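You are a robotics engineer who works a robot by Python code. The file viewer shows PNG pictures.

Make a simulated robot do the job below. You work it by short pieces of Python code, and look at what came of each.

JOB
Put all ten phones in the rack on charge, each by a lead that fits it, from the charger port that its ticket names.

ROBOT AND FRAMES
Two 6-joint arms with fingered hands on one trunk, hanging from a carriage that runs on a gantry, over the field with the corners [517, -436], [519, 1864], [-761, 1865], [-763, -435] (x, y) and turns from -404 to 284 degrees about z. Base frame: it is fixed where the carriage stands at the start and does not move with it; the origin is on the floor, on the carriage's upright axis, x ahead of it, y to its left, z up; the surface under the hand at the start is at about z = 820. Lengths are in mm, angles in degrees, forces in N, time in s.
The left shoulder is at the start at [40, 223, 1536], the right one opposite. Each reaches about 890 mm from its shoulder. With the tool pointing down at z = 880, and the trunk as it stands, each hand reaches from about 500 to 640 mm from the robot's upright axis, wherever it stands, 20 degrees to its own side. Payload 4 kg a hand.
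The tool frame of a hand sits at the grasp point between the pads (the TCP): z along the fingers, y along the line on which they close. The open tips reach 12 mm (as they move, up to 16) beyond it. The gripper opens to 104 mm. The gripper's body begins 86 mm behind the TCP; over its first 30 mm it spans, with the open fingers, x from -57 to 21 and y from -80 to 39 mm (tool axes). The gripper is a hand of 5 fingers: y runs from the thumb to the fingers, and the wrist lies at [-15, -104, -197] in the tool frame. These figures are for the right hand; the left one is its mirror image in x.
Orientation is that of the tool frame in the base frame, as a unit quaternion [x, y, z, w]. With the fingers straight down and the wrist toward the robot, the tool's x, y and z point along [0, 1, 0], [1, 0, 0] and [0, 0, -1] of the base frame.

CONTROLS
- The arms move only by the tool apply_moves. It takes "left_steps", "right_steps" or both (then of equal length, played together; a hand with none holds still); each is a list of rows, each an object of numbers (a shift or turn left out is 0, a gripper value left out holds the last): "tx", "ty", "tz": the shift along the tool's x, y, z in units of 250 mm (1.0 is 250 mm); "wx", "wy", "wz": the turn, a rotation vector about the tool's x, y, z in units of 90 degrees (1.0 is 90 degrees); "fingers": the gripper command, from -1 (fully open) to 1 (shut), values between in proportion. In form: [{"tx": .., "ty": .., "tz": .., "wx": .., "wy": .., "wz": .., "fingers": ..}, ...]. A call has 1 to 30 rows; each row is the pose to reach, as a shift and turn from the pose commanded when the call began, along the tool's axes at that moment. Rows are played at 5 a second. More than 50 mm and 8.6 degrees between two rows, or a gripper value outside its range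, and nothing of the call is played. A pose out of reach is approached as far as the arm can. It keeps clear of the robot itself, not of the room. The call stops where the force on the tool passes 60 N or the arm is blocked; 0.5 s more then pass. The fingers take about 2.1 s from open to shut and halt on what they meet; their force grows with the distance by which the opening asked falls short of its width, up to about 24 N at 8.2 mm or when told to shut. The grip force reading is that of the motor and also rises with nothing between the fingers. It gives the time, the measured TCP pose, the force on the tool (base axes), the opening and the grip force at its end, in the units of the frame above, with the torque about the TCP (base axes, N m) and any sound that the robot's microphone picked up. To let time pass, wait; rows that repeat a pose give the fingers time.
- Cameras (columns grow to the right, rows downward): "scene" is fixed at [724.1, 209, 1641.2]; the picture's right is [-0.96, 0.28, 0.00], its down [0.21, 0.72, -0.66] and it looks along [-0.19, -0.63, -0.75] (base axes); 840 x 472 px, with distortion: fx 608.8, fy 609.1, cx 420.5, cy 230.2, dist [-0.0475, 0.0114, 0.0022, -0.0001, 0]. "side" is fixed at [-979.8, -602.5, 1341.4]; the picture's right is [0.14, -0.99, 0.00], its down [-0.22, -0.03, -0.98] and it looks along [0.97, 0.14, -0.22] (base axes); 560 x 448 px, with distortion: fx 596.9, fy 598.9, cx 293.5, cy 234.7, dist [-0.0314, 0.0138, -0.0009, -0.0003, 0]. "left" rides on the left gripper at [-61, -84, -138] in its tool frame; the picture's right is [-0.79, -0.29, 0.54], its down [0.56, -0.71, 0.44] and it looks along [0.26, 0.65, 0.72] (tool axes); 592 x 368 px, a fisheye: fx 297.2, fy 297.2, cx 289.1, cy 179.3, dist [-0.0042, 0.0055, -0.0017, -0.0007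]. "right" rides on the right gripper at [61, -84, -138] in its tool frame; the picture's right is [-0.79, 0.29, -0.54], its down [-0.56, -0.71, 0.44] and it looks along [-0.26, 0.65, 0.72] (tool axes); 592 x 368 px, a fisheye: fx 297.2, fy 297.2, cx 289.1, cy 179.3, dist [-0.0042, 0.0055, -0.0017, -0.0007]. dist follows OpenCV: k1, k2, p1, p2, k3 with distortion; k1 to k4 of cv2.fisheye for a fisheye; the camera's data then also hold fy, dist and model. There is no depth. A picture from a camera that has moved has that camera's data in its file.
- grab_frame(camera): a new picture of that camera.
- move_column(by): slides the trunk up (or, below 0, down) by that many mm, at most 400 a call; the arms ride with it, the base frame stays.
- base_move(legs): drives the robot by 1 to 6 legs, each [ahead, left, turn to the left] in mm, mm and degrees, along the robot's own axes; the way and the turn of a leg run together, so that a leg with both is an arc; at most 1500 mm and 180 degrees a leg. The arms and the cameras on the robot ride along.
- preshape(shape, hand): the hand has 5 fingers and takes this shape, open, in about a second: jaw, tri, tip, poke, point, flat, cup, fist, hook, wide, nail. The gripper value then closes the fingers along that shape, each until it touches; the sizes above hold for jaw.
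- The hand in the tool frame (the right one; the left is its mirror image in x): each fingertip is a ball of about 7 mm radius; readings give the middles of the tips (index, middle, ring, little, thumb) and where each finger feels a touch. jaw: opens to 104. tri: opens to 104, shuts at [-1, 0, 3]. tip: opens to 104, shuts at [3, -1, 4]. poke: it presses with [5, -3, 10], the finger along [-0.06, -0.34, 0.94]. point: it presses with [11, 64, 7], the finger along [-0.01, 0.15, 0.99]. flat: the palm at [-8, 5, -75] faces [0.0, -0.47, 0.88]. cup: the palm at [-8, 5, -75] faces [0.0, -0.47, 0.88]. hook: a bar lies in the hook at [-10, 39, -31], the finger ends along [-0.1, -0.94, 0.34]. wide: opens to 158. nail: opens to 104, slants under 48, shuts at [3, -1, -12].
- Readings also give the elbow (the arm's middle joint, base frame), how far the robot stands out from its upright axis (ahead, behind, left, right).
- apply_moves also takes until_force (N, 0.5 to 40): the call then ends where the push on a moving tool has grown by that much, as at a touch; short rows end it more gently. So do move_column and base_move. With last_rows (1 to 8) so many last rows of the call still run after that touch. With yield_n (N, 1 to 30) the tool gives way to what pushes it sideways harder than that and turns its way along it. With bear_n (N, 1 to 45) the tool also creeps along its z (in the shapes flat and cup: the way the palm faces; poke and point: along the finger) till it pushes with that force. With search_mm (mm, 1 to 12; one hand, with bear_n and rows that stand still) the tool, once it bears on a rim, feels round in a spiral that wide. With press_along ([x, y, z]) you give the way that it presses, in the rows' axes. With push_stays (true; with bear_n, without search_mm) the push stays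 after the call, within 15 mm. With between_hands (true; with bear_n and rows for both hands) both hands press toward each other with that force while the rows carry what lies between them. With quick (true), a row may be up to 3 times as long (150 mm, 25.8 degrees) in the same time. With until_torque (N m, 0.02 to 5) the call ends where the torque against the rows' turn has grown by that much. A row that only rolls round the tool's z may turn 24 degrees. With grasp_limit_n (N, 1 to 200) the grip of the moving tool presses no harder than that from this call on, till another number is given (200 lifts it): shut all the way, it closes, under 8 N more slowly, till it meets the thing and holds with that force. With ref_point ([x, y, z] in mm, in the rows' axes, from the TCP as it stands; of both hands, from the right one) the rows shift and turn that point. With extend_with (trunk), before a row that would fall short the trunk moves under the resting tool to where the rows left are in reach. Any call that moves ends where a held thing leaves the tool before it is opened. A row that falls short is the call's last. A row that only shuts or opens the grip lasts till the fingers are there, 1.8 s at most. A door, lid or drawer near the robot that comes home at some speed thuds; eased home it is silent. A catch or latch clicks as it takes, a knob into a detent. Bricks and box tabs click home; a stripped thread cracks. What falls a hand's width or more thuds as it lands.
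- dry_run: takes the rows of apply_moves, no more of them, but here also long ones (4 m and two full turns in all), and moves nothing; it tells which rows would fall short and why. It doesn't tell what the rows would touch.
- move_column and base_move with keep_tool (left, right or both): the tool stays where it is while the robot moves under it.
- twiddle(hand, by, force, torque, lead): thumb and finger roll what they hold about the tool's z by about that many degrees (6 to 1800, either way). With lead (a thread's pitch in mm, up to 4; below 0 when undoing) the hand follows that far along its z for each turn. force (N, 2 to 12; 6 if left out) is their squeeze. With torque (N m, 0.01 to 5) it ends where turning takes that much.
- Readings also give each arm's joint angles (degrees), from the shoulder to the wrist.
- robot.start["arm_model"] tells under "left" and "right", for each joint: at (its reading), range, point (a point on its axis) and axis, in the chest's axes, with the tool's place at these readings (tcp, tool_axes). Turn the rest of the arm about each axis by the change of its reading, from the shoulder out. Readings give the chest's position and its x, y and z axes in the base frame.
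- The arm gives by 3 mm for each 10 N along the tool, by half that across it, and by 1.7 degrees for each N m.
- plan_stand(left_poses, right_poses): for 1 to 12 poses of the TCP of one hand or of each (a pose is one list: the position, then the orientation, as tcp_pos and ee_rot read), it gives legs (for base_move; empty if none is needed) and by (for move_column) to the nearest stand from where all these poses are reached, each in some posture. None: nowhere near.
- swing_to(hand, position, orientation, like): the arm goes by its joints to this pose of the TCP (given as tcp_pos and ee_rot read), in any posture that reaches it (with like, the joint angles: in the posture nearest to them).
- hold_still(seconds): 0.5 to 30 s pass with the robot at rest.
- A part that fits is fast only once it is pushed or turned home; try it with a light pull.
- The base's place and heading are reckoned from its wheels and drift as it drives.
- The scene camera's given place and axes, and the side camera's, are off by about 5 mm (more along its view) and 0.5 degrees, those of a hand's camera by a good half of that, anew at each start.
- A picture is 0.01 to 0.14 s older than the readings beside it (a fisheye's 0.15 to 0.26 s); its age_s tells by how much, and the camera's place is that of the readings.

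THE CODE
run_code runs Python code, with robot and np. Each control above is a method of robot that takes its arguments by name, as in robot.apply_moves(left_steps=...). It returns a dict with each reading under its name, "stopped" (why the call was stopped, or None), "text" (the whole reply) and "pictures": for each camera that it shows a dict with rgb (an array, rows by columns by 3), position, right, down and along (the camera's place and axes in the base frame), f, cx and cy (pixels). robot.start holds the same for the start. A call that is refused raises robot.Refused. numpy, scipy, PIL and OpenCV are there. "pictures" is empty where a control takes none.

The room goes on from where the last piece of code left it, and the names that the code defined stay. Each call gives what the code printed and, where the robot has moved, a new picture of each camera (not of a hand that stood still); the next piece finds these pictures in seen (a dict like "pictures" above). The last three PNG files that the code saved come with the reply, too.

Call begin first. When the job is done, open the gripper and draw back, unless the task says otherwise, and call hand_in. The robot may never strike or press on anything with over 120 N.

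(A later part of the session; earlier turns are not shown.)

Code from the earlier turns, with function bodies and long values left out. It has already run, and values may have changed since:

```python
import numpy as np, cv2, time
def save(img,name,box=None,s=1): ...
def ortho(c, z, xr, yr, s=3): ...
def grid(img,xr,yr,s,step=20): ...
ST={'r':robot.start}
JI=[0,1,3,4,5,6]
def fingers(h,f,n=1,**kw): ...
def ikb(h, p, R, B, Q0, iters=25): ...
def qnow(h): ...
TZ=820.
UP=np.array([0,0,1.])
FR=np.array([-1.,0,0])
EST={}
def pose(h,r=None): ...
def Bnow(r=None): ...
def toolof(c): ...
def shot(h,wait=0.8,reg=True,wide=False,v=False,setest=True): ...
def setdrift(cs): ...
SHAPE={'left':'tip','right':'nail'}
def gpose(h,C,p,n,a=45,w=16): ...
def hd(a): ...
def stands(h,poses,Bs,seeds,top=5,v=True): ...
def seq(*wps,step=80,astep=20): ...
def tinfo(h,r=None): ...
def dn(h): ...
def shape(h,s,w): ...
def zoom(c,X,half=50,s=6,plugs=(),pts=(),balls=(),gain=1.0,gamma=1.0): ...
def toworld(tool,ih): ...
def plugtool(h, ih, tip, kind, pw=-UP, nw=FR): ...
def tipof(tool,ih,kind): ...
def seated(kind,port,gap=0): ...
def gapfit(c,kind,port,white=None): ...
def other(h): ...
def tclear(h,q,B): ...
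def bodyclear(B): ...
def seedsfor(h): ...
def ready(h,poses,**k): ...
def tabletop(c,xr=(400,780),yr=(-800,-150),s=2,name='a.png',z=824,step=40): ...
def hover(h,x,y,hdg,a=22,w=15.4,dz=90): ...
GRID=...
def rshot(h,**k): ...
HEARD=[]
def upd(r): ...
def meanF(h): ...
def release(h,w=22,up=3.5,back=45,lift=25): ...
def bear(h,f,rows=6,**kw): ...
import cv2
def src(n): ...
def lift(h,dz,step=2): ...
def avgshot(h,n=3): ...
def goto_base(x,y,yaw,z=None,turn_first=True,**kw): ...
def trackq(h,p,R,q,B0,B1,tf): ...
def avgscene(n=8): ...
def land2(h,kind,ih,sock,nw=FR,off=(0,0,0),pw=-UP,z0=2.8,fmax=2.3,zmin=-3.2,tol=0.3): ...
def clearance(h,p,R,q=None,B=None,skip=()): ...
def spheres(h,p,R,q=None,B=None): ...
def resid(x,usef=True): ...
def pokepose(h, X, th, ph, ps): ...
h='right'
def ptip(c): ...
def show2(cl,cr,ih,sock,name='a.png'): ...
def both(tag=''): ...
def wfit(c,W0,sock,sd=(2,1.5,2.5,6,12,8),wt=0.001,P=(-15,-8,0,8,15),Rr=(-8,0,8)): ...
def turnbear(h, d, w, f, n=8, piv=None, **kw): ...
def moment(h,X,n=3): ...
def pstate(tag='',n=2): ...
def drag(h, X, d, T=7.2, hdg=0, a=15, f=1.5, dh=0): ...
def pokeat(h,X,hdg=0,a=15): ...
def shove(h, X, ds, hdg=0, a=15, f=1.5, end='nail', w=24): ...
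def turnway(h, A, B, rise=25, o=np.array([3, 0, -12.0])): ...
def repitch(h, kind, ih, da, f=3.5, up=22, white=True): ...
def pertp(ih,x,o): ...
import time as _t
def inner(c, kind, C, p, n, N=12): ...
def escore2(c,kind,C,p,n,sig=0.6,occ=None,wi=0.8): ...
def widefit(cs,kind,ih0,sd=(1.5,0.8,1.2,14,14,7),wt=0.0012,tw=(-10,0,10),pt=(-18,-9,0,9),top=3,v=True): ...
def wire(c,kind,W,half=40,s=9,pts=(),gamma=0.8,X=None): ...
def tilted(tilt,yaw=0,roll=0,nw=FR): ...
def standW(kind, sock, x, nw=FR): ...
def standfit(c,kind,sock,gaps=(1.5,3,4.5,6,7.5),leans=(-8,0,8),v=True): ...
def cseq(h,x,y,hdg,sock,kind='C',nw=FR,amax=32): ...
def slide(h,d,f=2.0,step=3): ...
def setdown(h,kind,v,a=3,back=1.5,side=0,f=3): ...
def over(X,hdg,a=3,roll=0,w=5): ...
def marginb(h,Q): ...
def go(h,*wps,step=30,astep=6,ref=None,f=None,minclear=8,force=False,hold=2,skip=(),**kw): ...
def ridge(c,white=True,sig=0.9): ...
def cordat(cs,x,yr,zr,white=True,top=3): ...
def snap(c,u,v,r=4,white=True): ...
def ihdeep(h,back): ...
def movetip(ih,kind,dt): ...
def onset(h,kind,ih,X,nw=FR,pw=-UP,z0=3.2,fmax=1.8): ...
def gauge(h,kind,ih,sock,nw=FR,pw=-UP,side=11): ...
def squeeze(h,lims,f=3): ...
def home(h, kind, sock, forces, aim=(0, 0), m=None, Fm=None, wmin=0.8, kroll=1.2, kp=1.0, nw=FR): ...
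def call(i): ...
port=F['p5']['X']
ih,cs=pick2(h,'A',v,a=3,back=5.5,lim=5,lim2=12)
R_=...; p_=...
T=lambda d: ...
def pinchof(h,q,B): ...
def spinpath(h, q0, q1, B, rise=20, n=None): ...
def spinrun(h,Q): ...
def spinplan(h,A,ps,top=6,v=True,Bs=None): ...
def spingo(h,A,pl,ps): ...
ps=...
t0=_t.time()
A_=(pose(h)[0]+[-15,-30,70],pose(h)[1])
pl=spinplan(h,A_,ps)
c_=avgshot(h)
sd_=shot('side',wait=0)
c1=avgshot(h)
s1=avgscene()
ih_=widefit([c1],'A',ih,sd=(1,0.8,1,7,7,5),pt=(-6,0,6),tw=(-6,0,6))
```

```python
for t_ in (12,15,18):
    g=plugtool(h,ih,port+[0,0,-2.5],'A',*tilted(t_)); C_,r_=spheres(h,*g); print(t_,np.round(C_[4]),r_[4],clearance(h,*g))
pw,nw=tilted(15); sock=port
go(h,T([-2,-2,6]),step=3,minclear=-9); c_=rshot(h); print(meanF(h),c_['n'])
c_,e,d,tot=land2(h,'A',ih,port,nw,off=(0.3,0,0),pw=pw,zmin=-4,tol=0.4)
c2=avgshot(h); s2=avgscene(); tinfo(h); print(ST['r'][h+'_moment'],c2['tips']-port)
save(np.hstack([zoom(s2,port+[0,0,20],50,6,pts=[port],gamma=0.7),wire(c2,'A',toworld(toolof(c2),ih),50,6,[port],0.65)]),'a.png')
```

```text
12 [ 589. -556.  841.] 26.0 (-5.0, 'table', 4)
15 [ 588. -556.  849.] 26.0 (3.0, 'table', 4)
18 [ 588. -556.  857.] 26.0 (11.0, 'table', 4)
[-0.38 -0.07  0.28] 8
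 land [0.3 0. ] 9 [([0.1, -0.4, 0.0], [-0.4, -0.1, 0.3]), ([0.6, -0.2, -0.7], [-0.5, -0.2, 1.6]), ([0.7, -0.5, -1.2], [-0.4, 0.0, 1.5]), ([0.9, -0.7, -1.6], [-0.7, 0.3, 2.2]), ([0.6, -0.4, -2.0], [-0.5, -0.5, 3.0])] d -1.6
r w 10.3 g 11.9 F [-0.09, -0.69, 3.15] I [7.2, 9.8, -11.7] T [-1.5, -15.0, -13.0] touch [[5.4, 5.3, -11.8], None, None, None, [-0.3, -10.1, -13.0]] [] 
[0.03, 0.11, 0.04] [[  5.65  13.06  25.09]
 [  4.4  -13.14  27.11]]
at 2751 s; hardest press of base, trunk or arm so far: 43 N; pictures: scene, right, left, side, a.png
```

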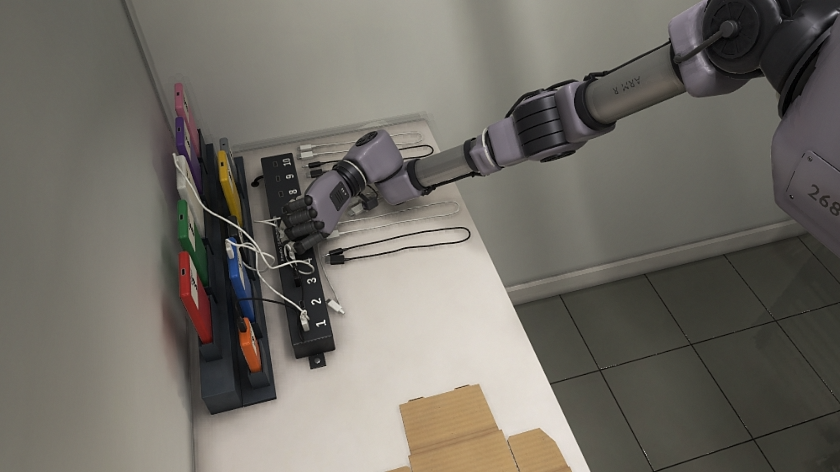

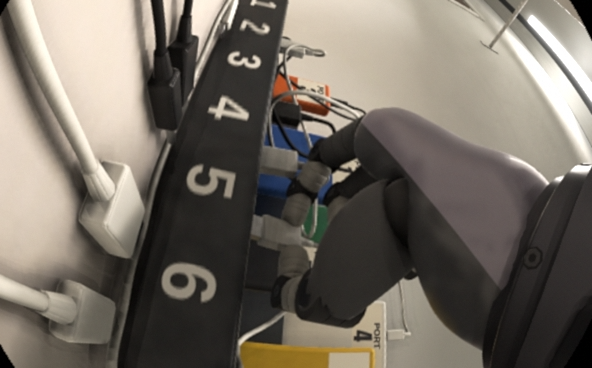

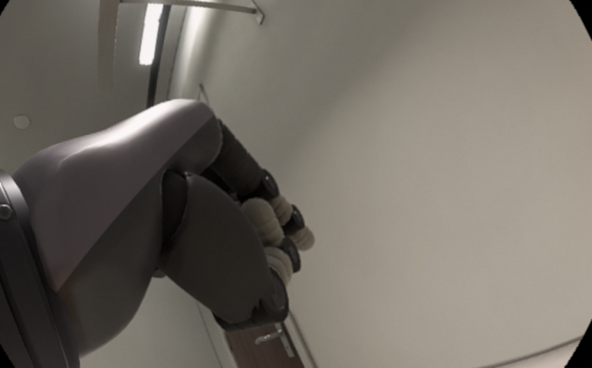

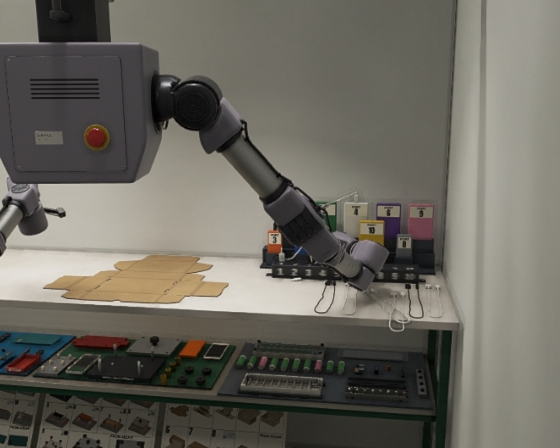

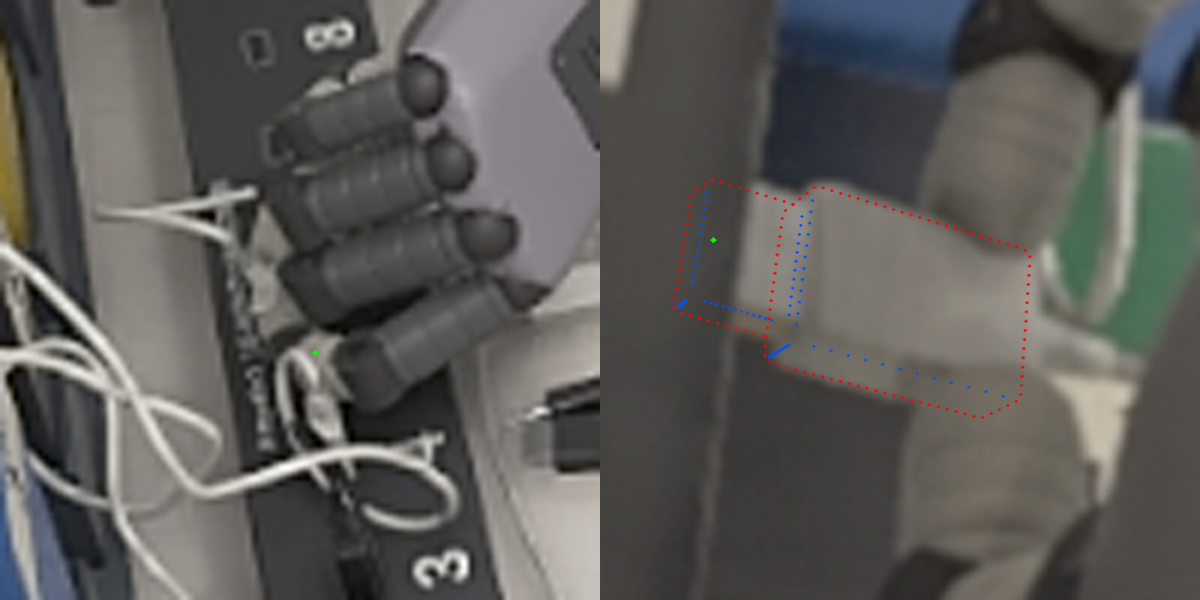

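```python
def pst(tag=''):
    upd(robot.hold_still(seconds=0.7)); Fm=meanF(h); c=rshot(h,wait=0); t=np.array(c['tips'])-sock; m=t.mean(0); d=(t[0]-t[1])*(1 if h=='right' else -1)
    yw,rl=np.degrees(np.arctan2(d[0],d[1])),np.degrees(np.arctan2(d[2],d[1])); pit=np.degrees(np.arcsin(-pose(h)[1][2,2]))
    print(tag,'pinch',np.round(m,1),'F',np.round(Fm,1),'yaw %.1f roll %.1f pitch %.0f'%(yw,rl,pit),'w',ST['r'][h+'_grip_width'],'n',c['n']); c.update(m=m,Fm=Fm,yw=yw,rl=rl,pit=pit); return c
def strip(cs,kind,gap,half=40):
    save(np.hstack([wire(k,kind,seated(kind,sock,gap)[1:],half,max(3,min(8,1700//(2*half*len(cs)))),[sock],0.65) for k in cs]),'a.png')
cs=[]
turnbear(h,(-4,0),(0,1,0),4); cs.append(pst('a'))
turnbear(h,(-4,0),(0,2,0),4.5); cs.append(pst('b'))
squeeze(h,(15,18),3.5); cs.append(pst('sq'))
turnbear(h,(-4-cs[-1]['m'][0],-cs[-1]['m'][1]),(1,7,0),5,n=10); cs.append(pst('p'))
strip(cs,'A',7)
```

```text
a pinch [ 1.7  0.5 26. ] F [ 0.6 -0.   4.6] yaw 2.6 roll -4.8 pitch 19 w 10.4 n 7
b pinch [-1.   0.3 25.8] F [2.4 0.4 4. ] yaw 2.3 roll -5.0 pitch 21 w 10.1 n 8
sq pinch [-2.   1.2 25.8] F [ 1.3 -0.   2.8] yaw 3.9 roll -4.9 pitch 21 w 9.0 n 8
p pinch [-3.1  0.6 26.2] F [3.6 1.2 4.3] yaw 3.3 roll -7.1 pitch 27 w 9.0 n 9
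at 2763 s; hardest press of base, trunk or arm so far: 43 N; pictures: scene, right, side, a.png
```

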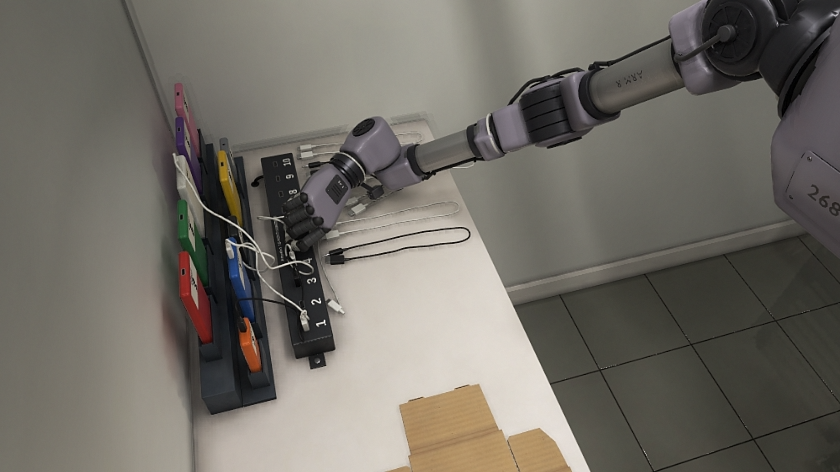

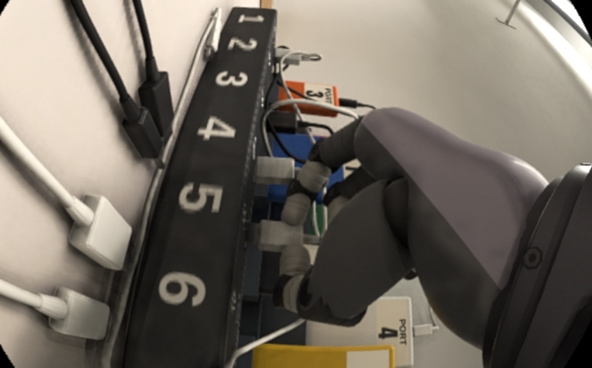

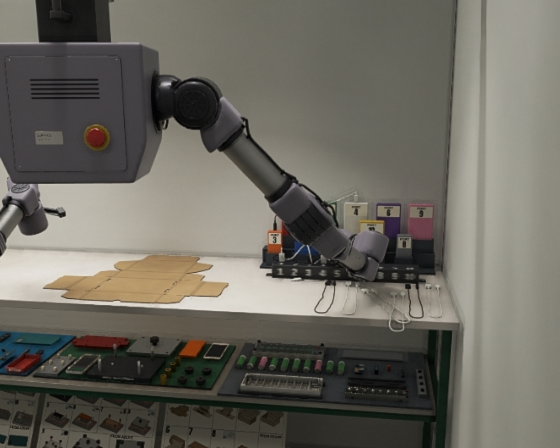

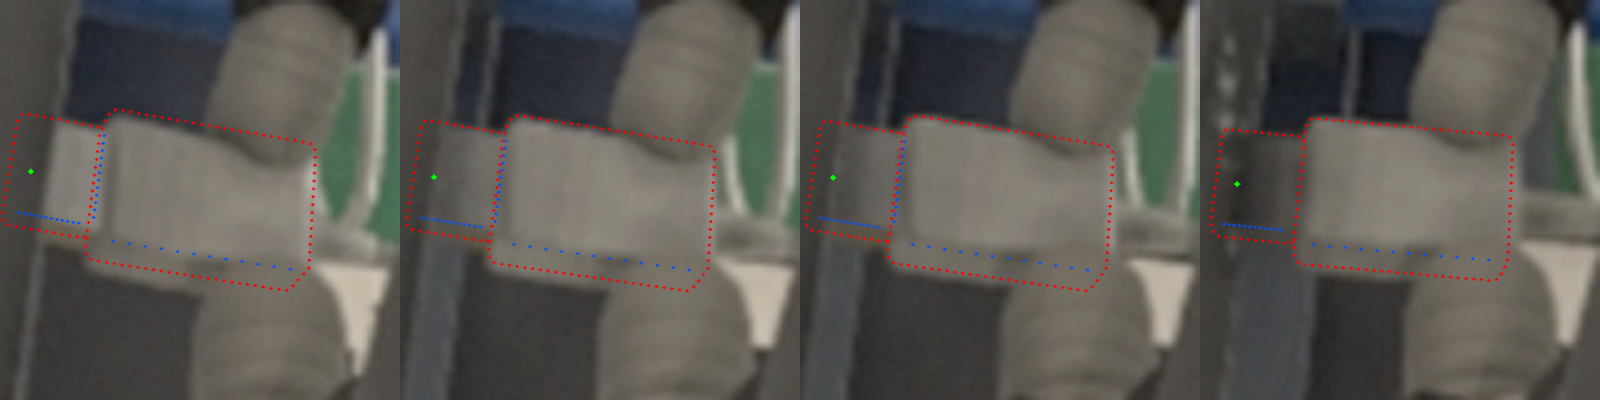

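```python
def wiggle(h,f,tw=5,r=(1.0,0.8),d=(0,0),w=(0,0,0),n=20,cyc=2):
    # bear down while twisting about the plug and circling a little; ends at the shift d and turn w
    p,R=pose(h); t_=np.array(ST['r'][h+'_fingertips']); o=(t_[0]+t_[4])/2+R.T@np.array([3.,0,0]); rows=[]
    for k in range(1,n+4):
        s_=min(1,k/n); a=2*np.pi*cyc*s_; env=min(1,4*s_,4*(1-s_)); s2=min(1,3*s_)
        t=R.T@np.array([d[0]*s2+env*r[0]*np.cos(a*1.5),d[1]*s2+env*r[1]*np.sin(a*1.5),0.])/250; w_=R.T@(np.array(w,float)*s2+[0,0,tw*np.sin(a)])/90
        rows.append(dict(tx=float(t[0]),ty=float(t[1]),tz=float(t[2]),wx=float(w_[0]),wy=float(w_[1]),wz=float(w_[2])))
    r=upd(robot.apply_moves(**{h+'_steps':rows},bear_n=f,press_along=dn(h),ref_point=[float(x) for x in o])); EST[h]=None; return r
cs=[]; n0=len(HEARD)
turnbear(h,(-0.5,-0.6),(3,-5,2),5); cs.append(pst('back'))
wiggle(h,8,d=(-3.8-cs[-1]['m'][0]-0.5,-cs[-1]['m'][1])); cs.append(pst('wig'))
strip(cs,'A',7); print(HEARD[n0:])
```

```text
back pinch [-4.4 -1.  25.3] F [2.8 0.9 4.2] yaw 2.7 roll -1.4 pitch 22 w 9.1 n 8
wig pinch [-3.7  0.6 22.8] F [1.6 0.6 8.7] yaw 2.8 roll -3.2 pitch 22 w 8.8 n 7
[]
at 2771 s; hardest press of base, trunk or arm so far: 43 N; pictures: scene, right, side, a.png
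```

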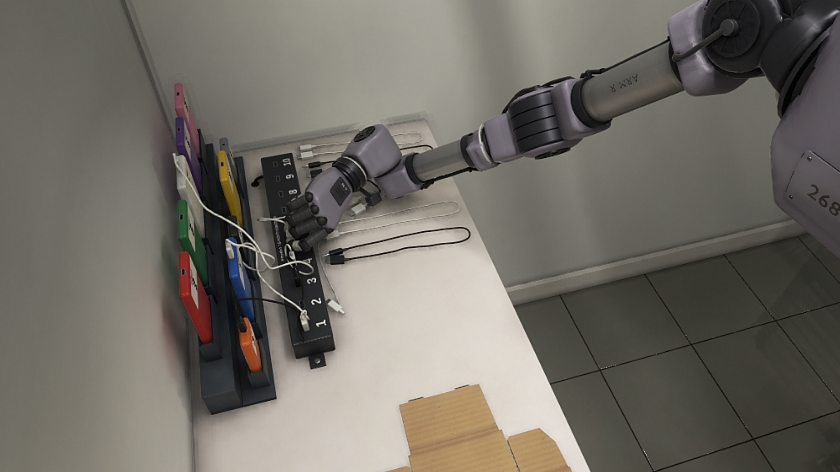

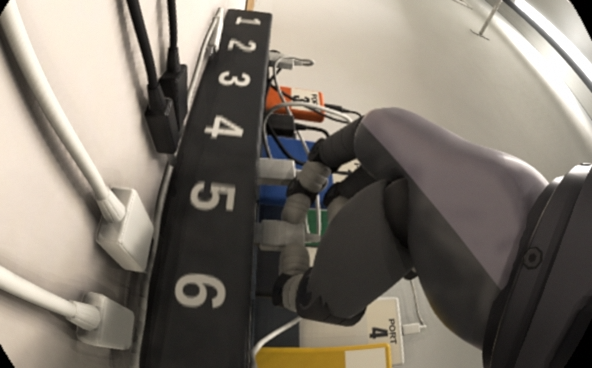

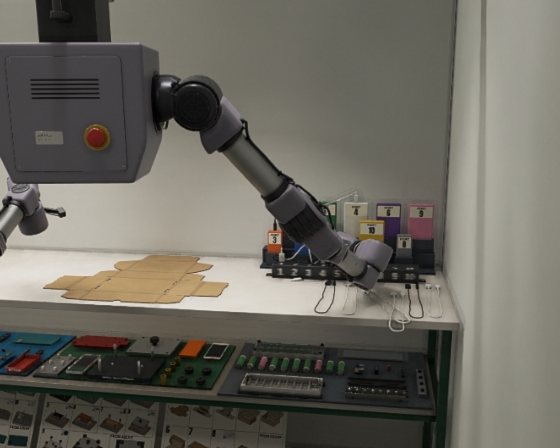

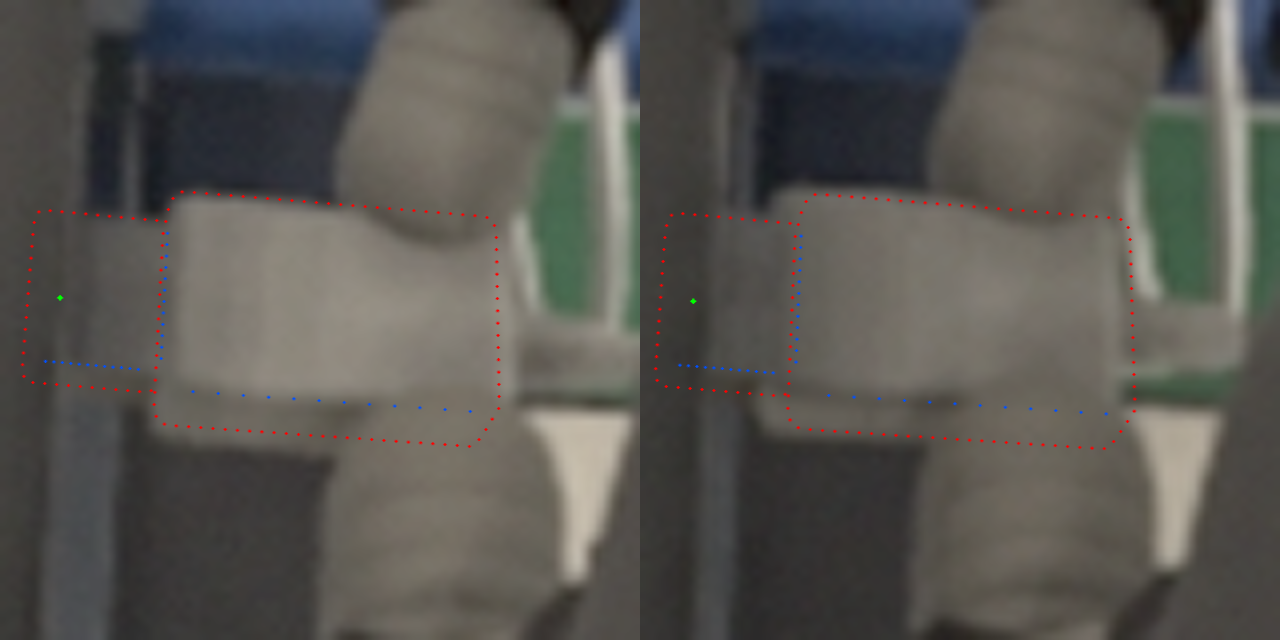

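```python
def drive(h,kind,forces,aim=(-3.8,0),k=None,tw=3.5,r=(1.0,0.6),wmin=None,gap=3,dp=0):
    cs=[]; n0=len(HEARD); k=k or pst('go'); wmin=wmin or {'A':5,'C':1.0,'O':0.5}[kind]
    for f_ in forces:
        d=np.clip((np.array(aim)-k['m'][:2])*0.8,-2,2)+[-0.2*(f_-k['Fm'][2]),0]; rl=np.clip(1.5*np.sign(k['Fm'][1])*max(abs(k['Fm'][1])-0.6,0),-3,3)
        wiggle(h,f_,tw,r,d,(rl,dp,0),n=14,cyc=1.5 if False else 2); k=pst(str(f_)); cs.append(k)
        if len(HEARD)>n0: break
        if ST['r'][h+'_grip_width']<wmin or k['Fm'][2]<f_-4: print(' slipping?'); break
    strip(cs,kind,gap); return len(HEARD)>n0 and 'snap' in HEARD[-1][1]
ok=drive(h,'A',(11,14,17),k=cs[-1])
```

```text
11 pinch [-3.5  0.  20.9] F [ 2.   0.1 10.7] yaw 2.6 roll -3.1 pitch 22 w 8.8 n 8
>> heard: snap t 2779.2
14 pinch [-4.1 -0.1 15.4] F [ 2.8  0.6 13.5] yaw 4.5 roll -0.3 pitch 22 w 9.2 n 7
at 2780 s; hardest press of base, trunk or arm so far: 43 N; pictures: scene, right, side, a.png
```

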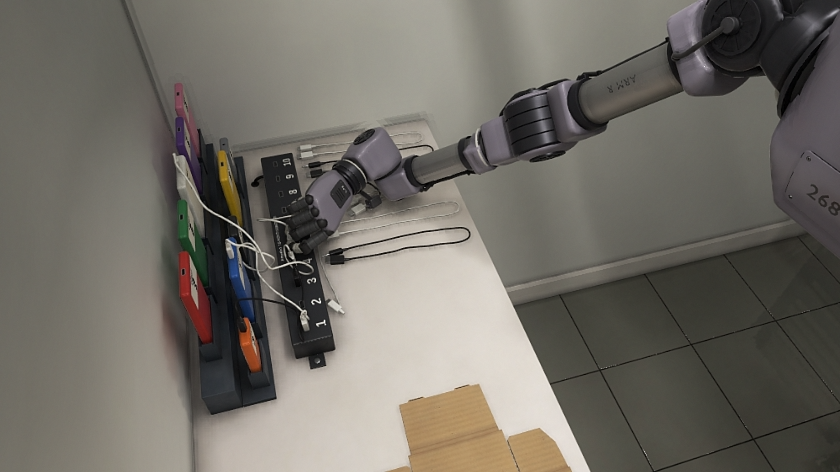

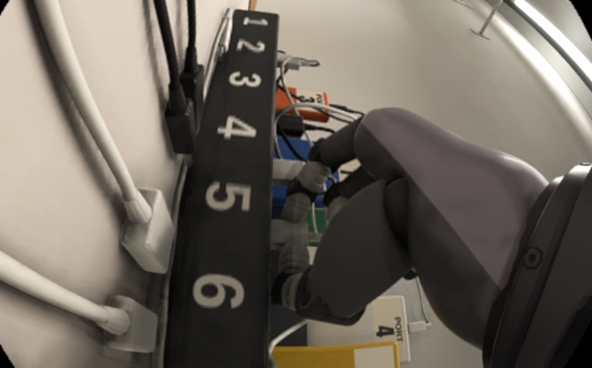

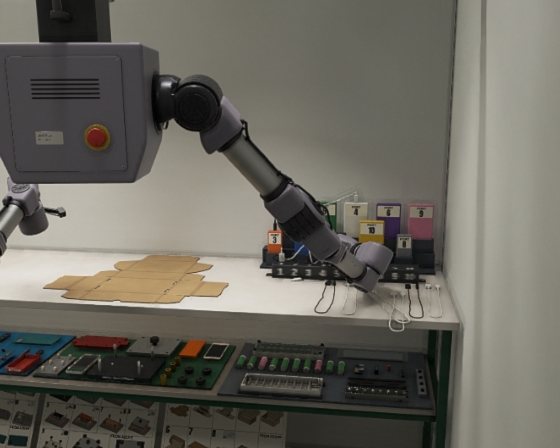

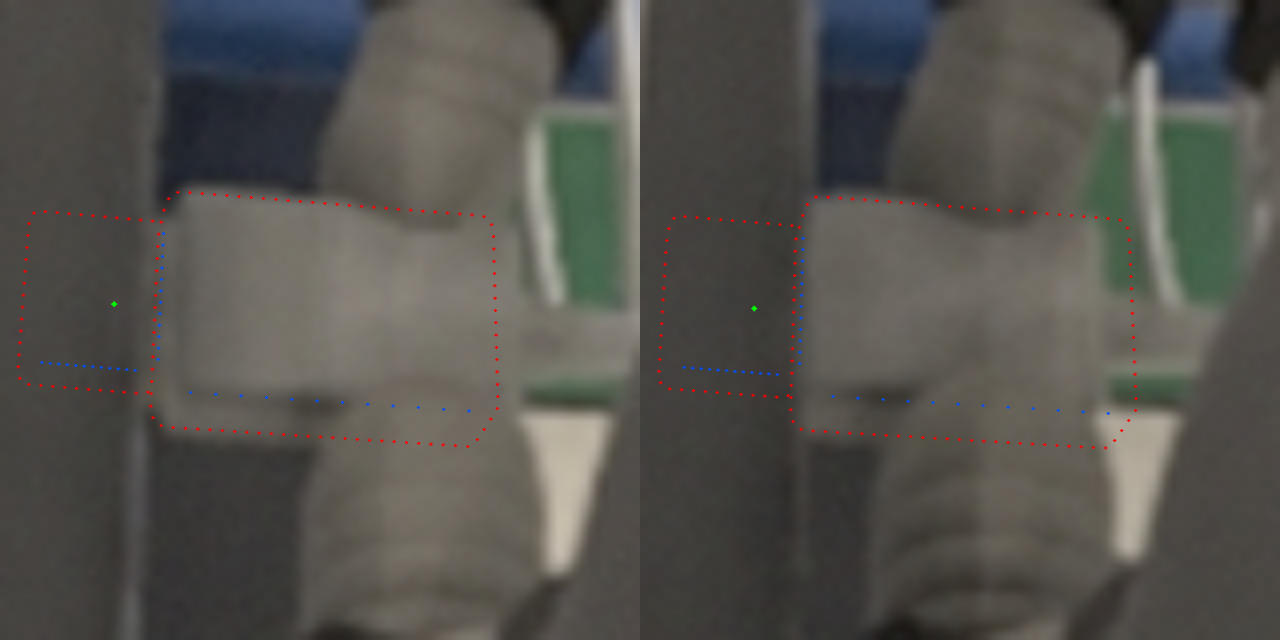

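```python
PORTDONE={1,3,4,5}
turnbear(h,(1.5,0),(0,0,0),1.5,n=6)
release(h,w=20,up=0.5,back=60,lift=40)
p_,R_=pose(h); go(h,(p_+[-60,0,60],R_)); c_=avgshot(h); print(c_['n'],gapfit(c_,'A',port)); s1=avgscene()
save(cv2.resize(s1['rgb'][170:370,200:440],None,fx=5,fy=5,interpolation=cv2.INTER_CUBIC),'a.png')
```

```text
r w 20.1 g 0.0 F [0.53, -1.42, 0.56] I [7.8, 14.3, -11.9] T [0.6, -17.6, -13.8] touch [[8.2, 36.8, -9.8], None, None, None, None] [] 
Traceback (most recent call last):
  File "code343", line 4, in <module>
    p_,R_=pose(h); go(h,(p_+[-60,0,60],R_)); c_=avgshot(h); print(c_['n'],gapfit(c_,'A',port)); s1=avgscene()
                   ~~^^^^^^^^^^^^^^^^^^^^^^
  File "code295", line 10, in go
    if not force and (o['bad'] or o['clear'][0]<min(minclear,c0-0.5) or o['jump']>45): raise RuntimeError('path refused %s'%o)
                                                                                       ^^^^^^^^^^^^^^^^^^^^^^^^^^^^^^^^^^^^^^^
RuntimeError: path refused {'n': 3, 'bad': (2, 17), 'margin': 12, 'jump': 26, 'clear': (63.9, 'table', 4, 0), 'q': array([-54.,  74.,   0.,  93.,  42.,  49., -44.])}
at 2787 s; hardest press of base, trunk or arm so far: 43 N; pictures: scene, right, side
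```

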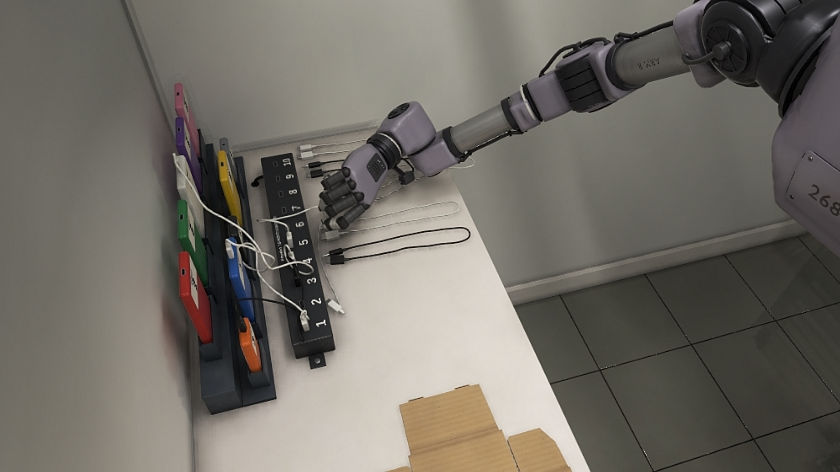

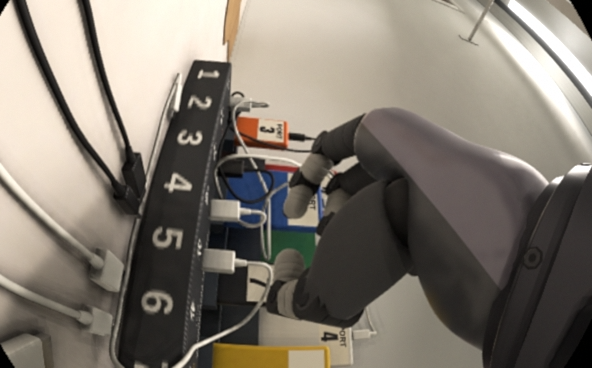

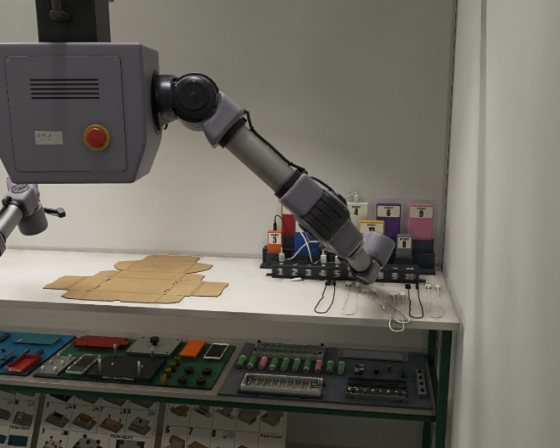

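```python
ps=seq(over((600,-400,930),180),over((660,-400,835),180,-8),over((660,-400,975),180,-8),over((575,-320,975),180,-8),over((540,-325,955),180,-8),over((650,-285,838),180,-8),over((540,-320,830),170))
c_=ready(h,ps); s1=avgscene(); c_=avgshot(h); print(c_['n'],np.round(qnow(h)))
save(np.hstack([grid(ortho(k,823,(600,720),(-500,-320),5),(600,720),(-500,-320),5,20) for k in (s1,c_)]),'a.png')
save(cv2.resize(s1['rgb'][170:370,200:440],None,fx=4,fy=4,interpolation=cv2.INTER_CUBIC),'b.png')
```

```text
stand 34 [ 100.  -20. 1340.   10.] margin 34 clear 130 q5 51 [  8  51  67 -93  81  96] [ -7  42  78 -99  62 107]
transit via 0 clear [44. 44.] cap [43. 43.]
0 [  8.  52.   0.  67. -92.  81.  97.]
at 2795 s; hardest press of base, trunk or arm so far: 43 N; pictures: scene, right, left, side, a.png, b.png
```

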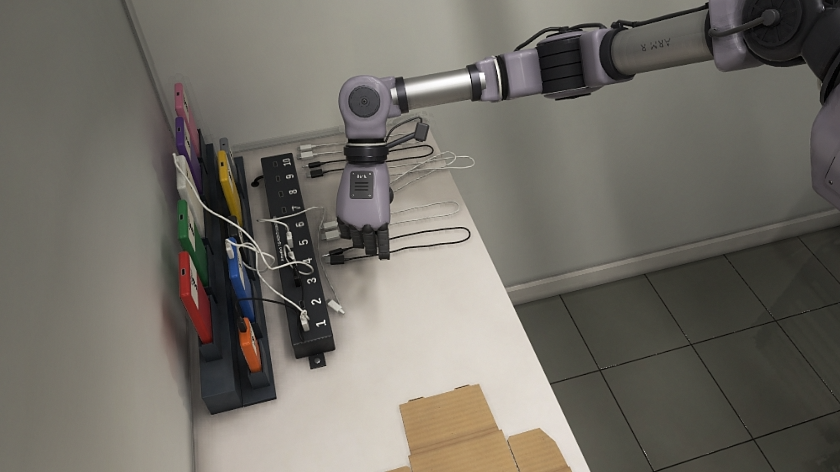

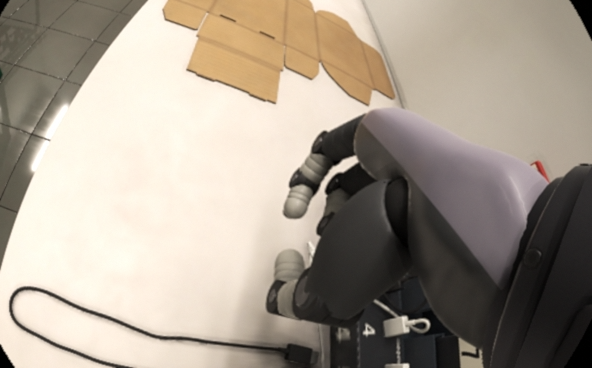

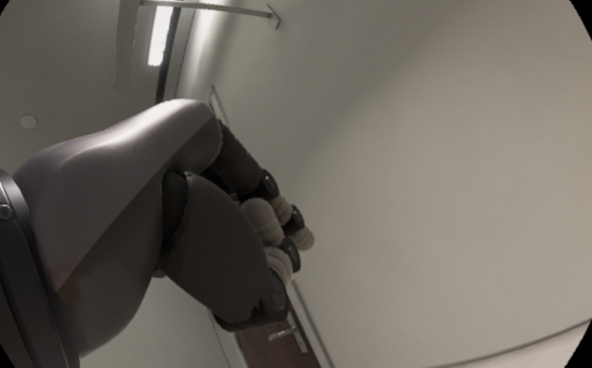

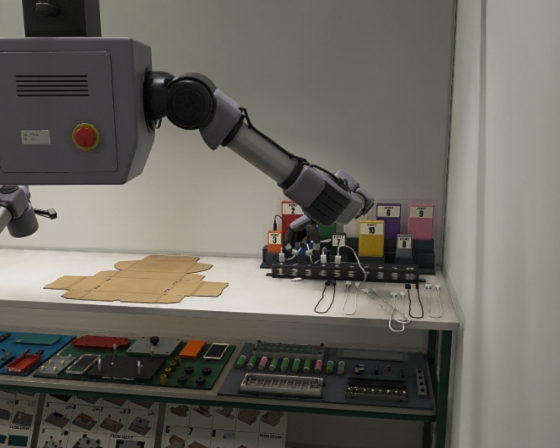

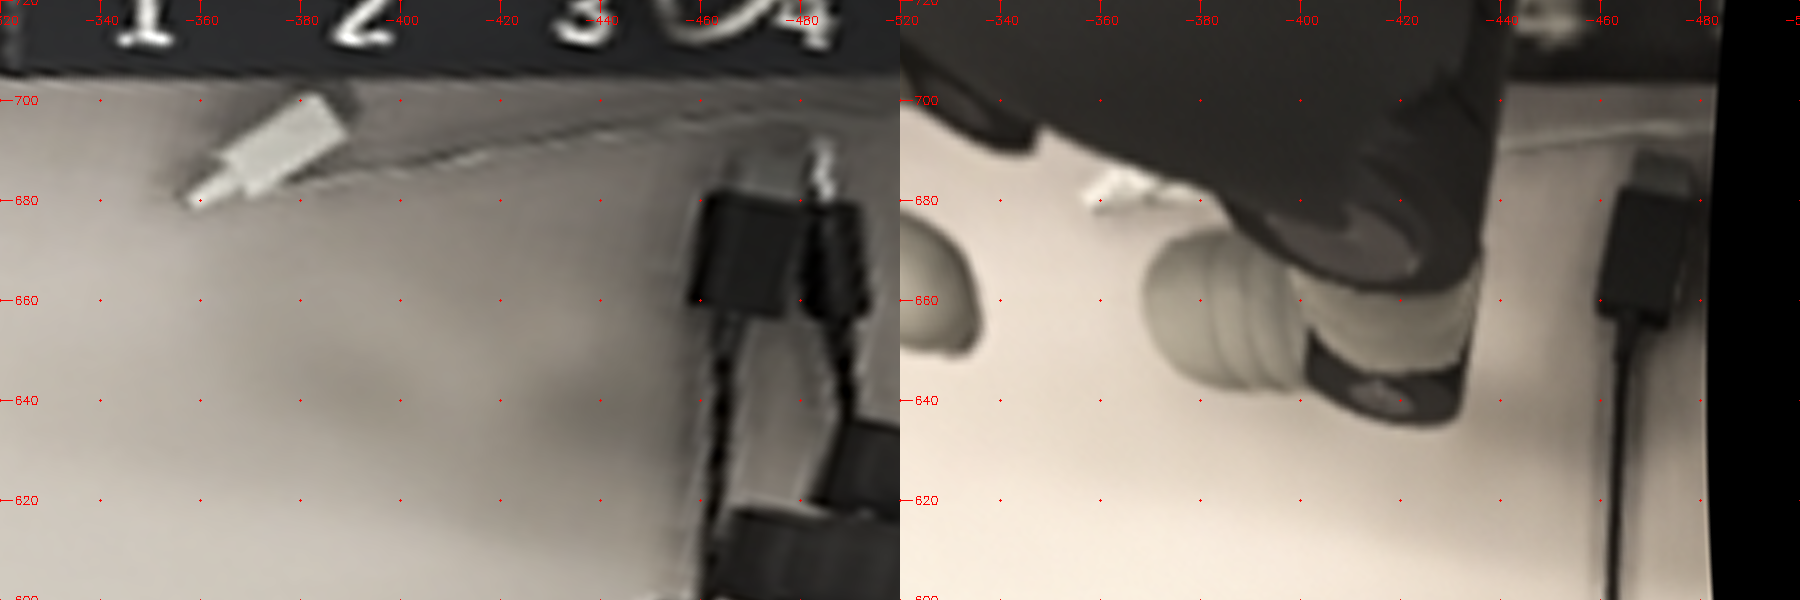

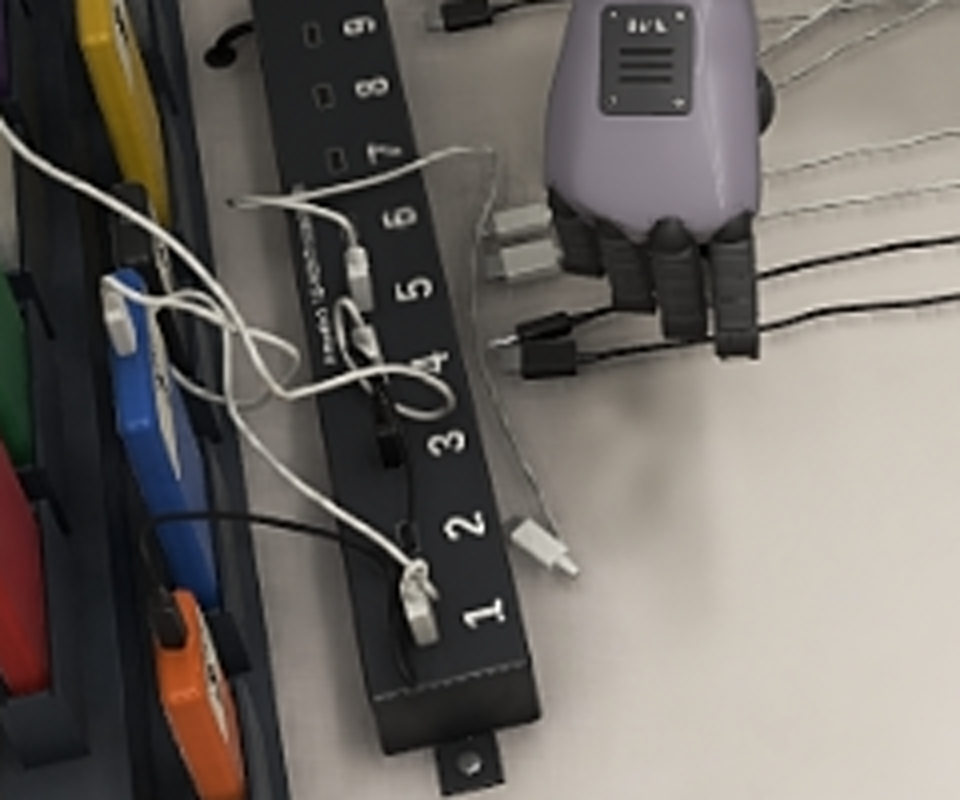

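```python
print(src('asshape')); print(src('_clear0'))
ps=seq(hover(h,650,-415,0,15,dz=110)[0],hover(h,696,-413,0,20)[1],hover(h,570,-340,0,15)[1])
c_=ready(h,ps); upd(robot.preshape(shape='poke',hand=h)); SHAPE[h]='poke'; fingers(h,1.0,2)
for a_ in (15,25,35):
    g=pokeat(h,[695.5,-412,828],0,a_); print(a_,clearance(h,*g))
c_=avgshot(h); print(c_['n']); tabletop(c_,xr=(600,720),yr=(-500,-320),s=5,step=20,z=822)
```

```text
#129 def asshape(h,s):
    o=SHAPE[h]; SHAPE[h]=s
    try: yield
    finally: SHAPE[h]=o

None
stand 30 [ 150.  130. 1440.   10.] margin 30 clear 148 q5 49 [ -4  34  83  -4 -82 120] [ -8  19  74 -20 -71 128]
transit via 13 clear [100.  71.] cap [80. 60.]
reg n 19 rms 0.17 shift [ 1.47 -0.96  0.98] [-0.03  0.01  0.01]
drift yaw -0.06 at work [ 0.81 -0.26 -0.  ]
15 (2.7, 'charger', 9)
25 (8.1, 'charger', 9)
35 (9.1, 'table', 16)
18
at 2818 s; hardest press of base, trunk or arm so far: 43 N; pictures: scene, right, left, side, a.png
```

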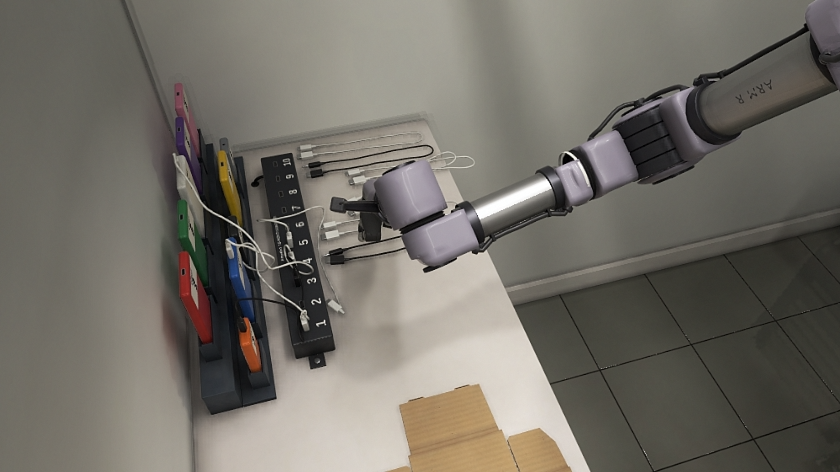

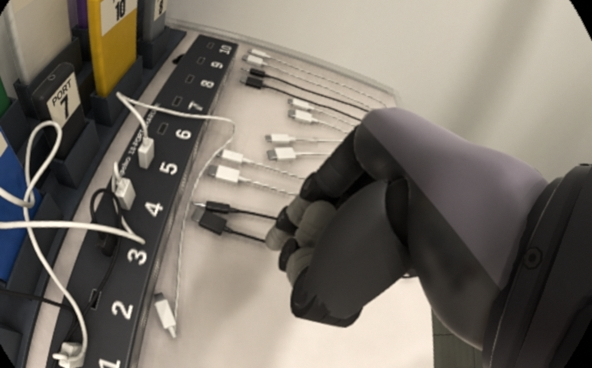

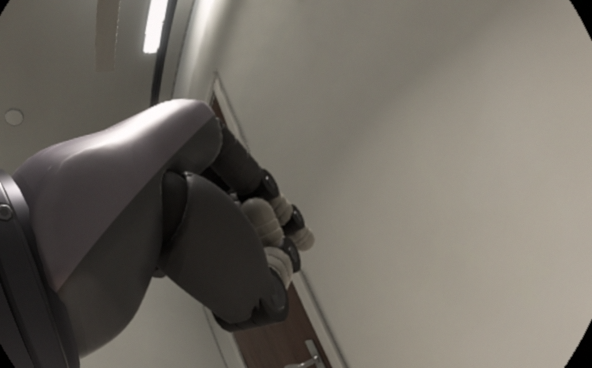

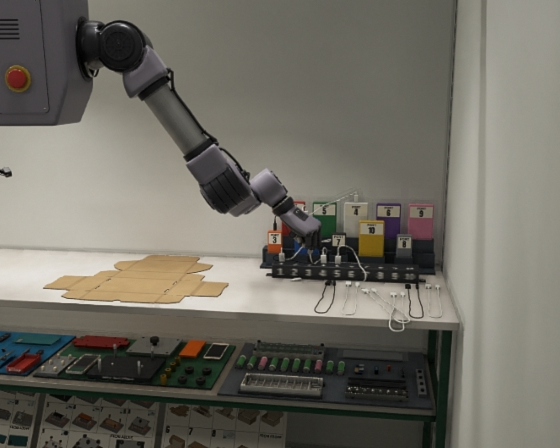

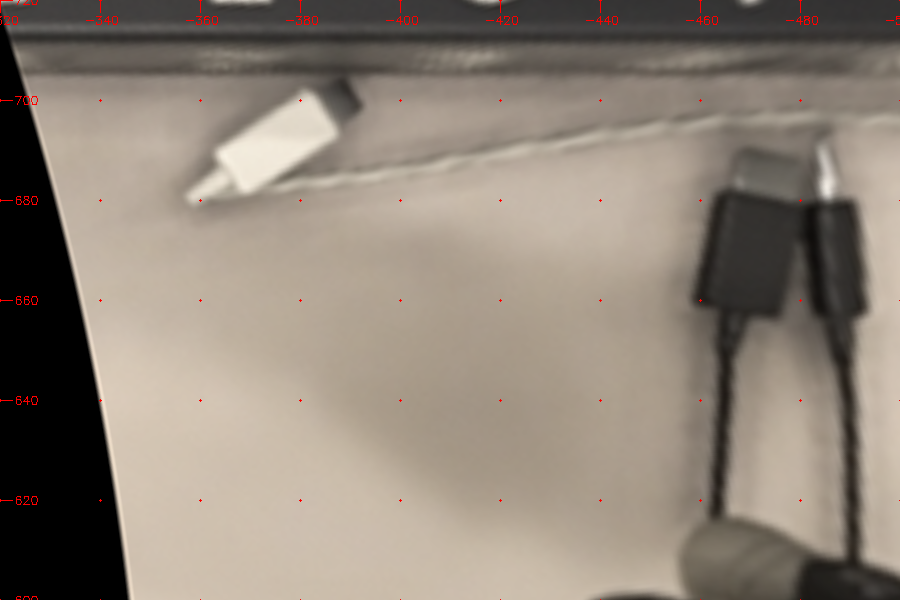

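```python
cs=shove(h,(695,-405.5),[(-62,14)],hdg=0,a=25,end=None)
p_,R_=pose(h); go(h,(p_+[-55,0,35],R_)); c_=rshot(h)
tabletop(c_,xr=(560,720),yr=(-520,-320),s=4,step=20,z=822)
```

```text
on [ 694.9 -403.8  829.9] [ 0.17 -0.08  0.41] 10
 at [ 632.7 -392.9  828.6] [ 0.03 -0.6   1.42]
at 2835 s; hardest press of base, trunk or arm so far: 43 N; pictures: scene, right, side, a.png
```

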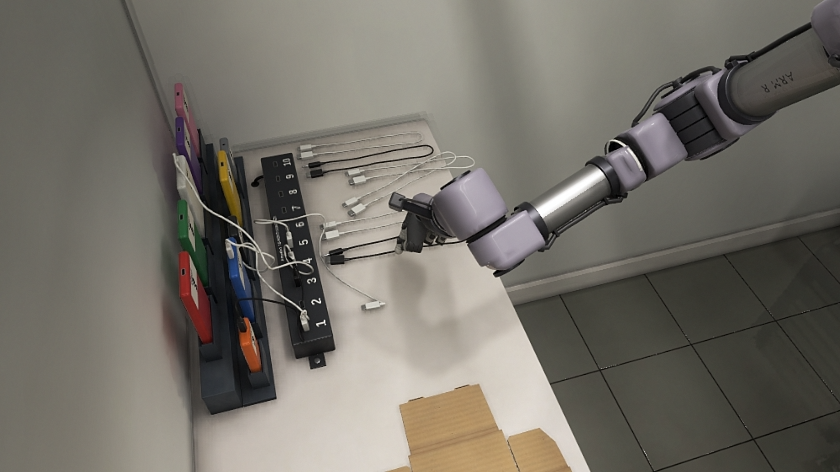

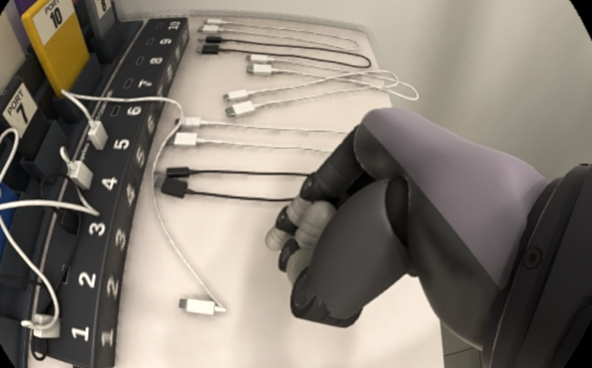

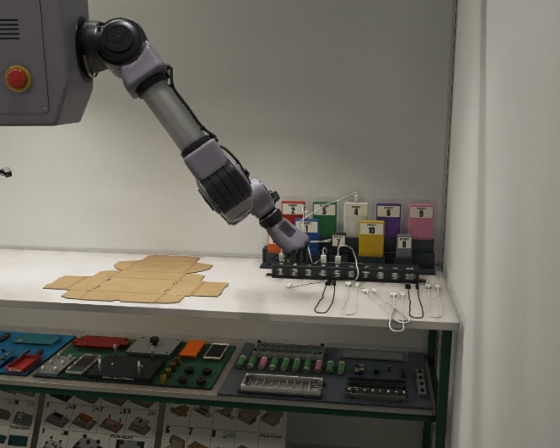

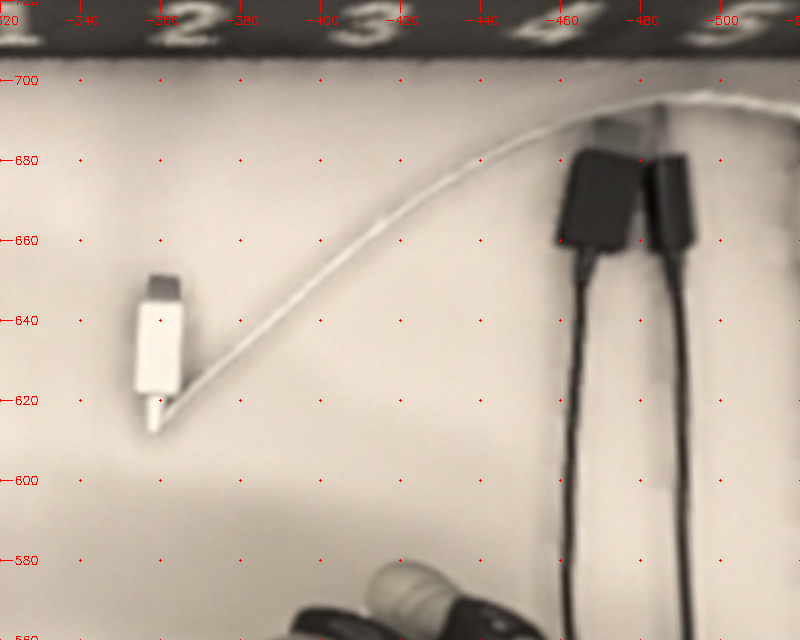

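```python
def sweep(h,pts,hdg=0,a=15,f=1.5,end=None,w=24):
    # one fingertip down at pts[0], then along the rest in one go
    pts=np.array(pts,float)
    if SHAPE[h]!='poke': upd(robot.preshape(shape='poke',hand=h)); SHAPE[h]='poke'; fingers(h,1.0,2)
    g=pokeat(h,[*pts[0],TZ+8.0],hdg,a)
    go(h,(g[0]+[0,0,35],g[1]),minclear=-2); c=rshot(h); go(h,(g[0]+[0,0,11],g[1]),minclear=-2); c=rshot(h); go(h,(g[0]+[0,0,3],g[1]),step=3,minclear=-6)
    bear(h,f,10); c1=rshot(h); X0=ptip(c1)[:2]; print(' on',np.round(ptip(c1),1),meanF(h),c1['n'])
    s=np.r_[0,np.cumsum(np.linalg.norm(np.diff(pts,axis=0),axis=1))]; n=max(3,int(s[-1]/4)); P=np.stack([np.interp(np.linspace(0,s[-1],n+1)[1:],s,pts[:,i]) for i in (0,1)],1)
    for i in range(0,n,28):
        R=pose(h)[1]; Q=P[i:i+28]; rows=[]
        for X in list(Q)+[Q[-1]]*2:
            t=R.T@np.array([*(X-X0),0.])/250; rows.append(dict(tx=float(t[0]),ty=float(t[1]),tz=float(t[2])))
        upd(robot.apply_moves(**{h+'_steps':rows},bear_n=f,press_along=dn(h))); EST[h]=None; X0=Q[-1]
    c2=rshot(h); print(' at',np.round(ptip(c2),1),meanF(h)); lift(h,12,4); lift(h,33,11)
    if end: shape(h,end,w)
    return [c1,c2]
def arc(J,r,a0,a1): return [np.array(J)+r*hd(a)[:2] for a in np.linspace(a0,a1,int(abs(a1-a0)/10)+2)]
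cs=sweep(h,arc((612,-358),29,-30,118))
p_,R_=pose(h); go(h,(p_+[-50,-15,35],R_)); c_=rshot(h)
tabletop(c_,xr=(540,700),yr=(-480,-280),s=4,step=20,z=822)
```

```text
on [ 636.5 -373.6  827.6] [-0.42 -0.52  2.42] 6
 at [ 598.6 -333.1  828.2] [-0.36 -0.55  2.27]
at 2852 s; hardest press of base, trunk or arm so far: 43 N; pictures: scene, right, side, a.png
```

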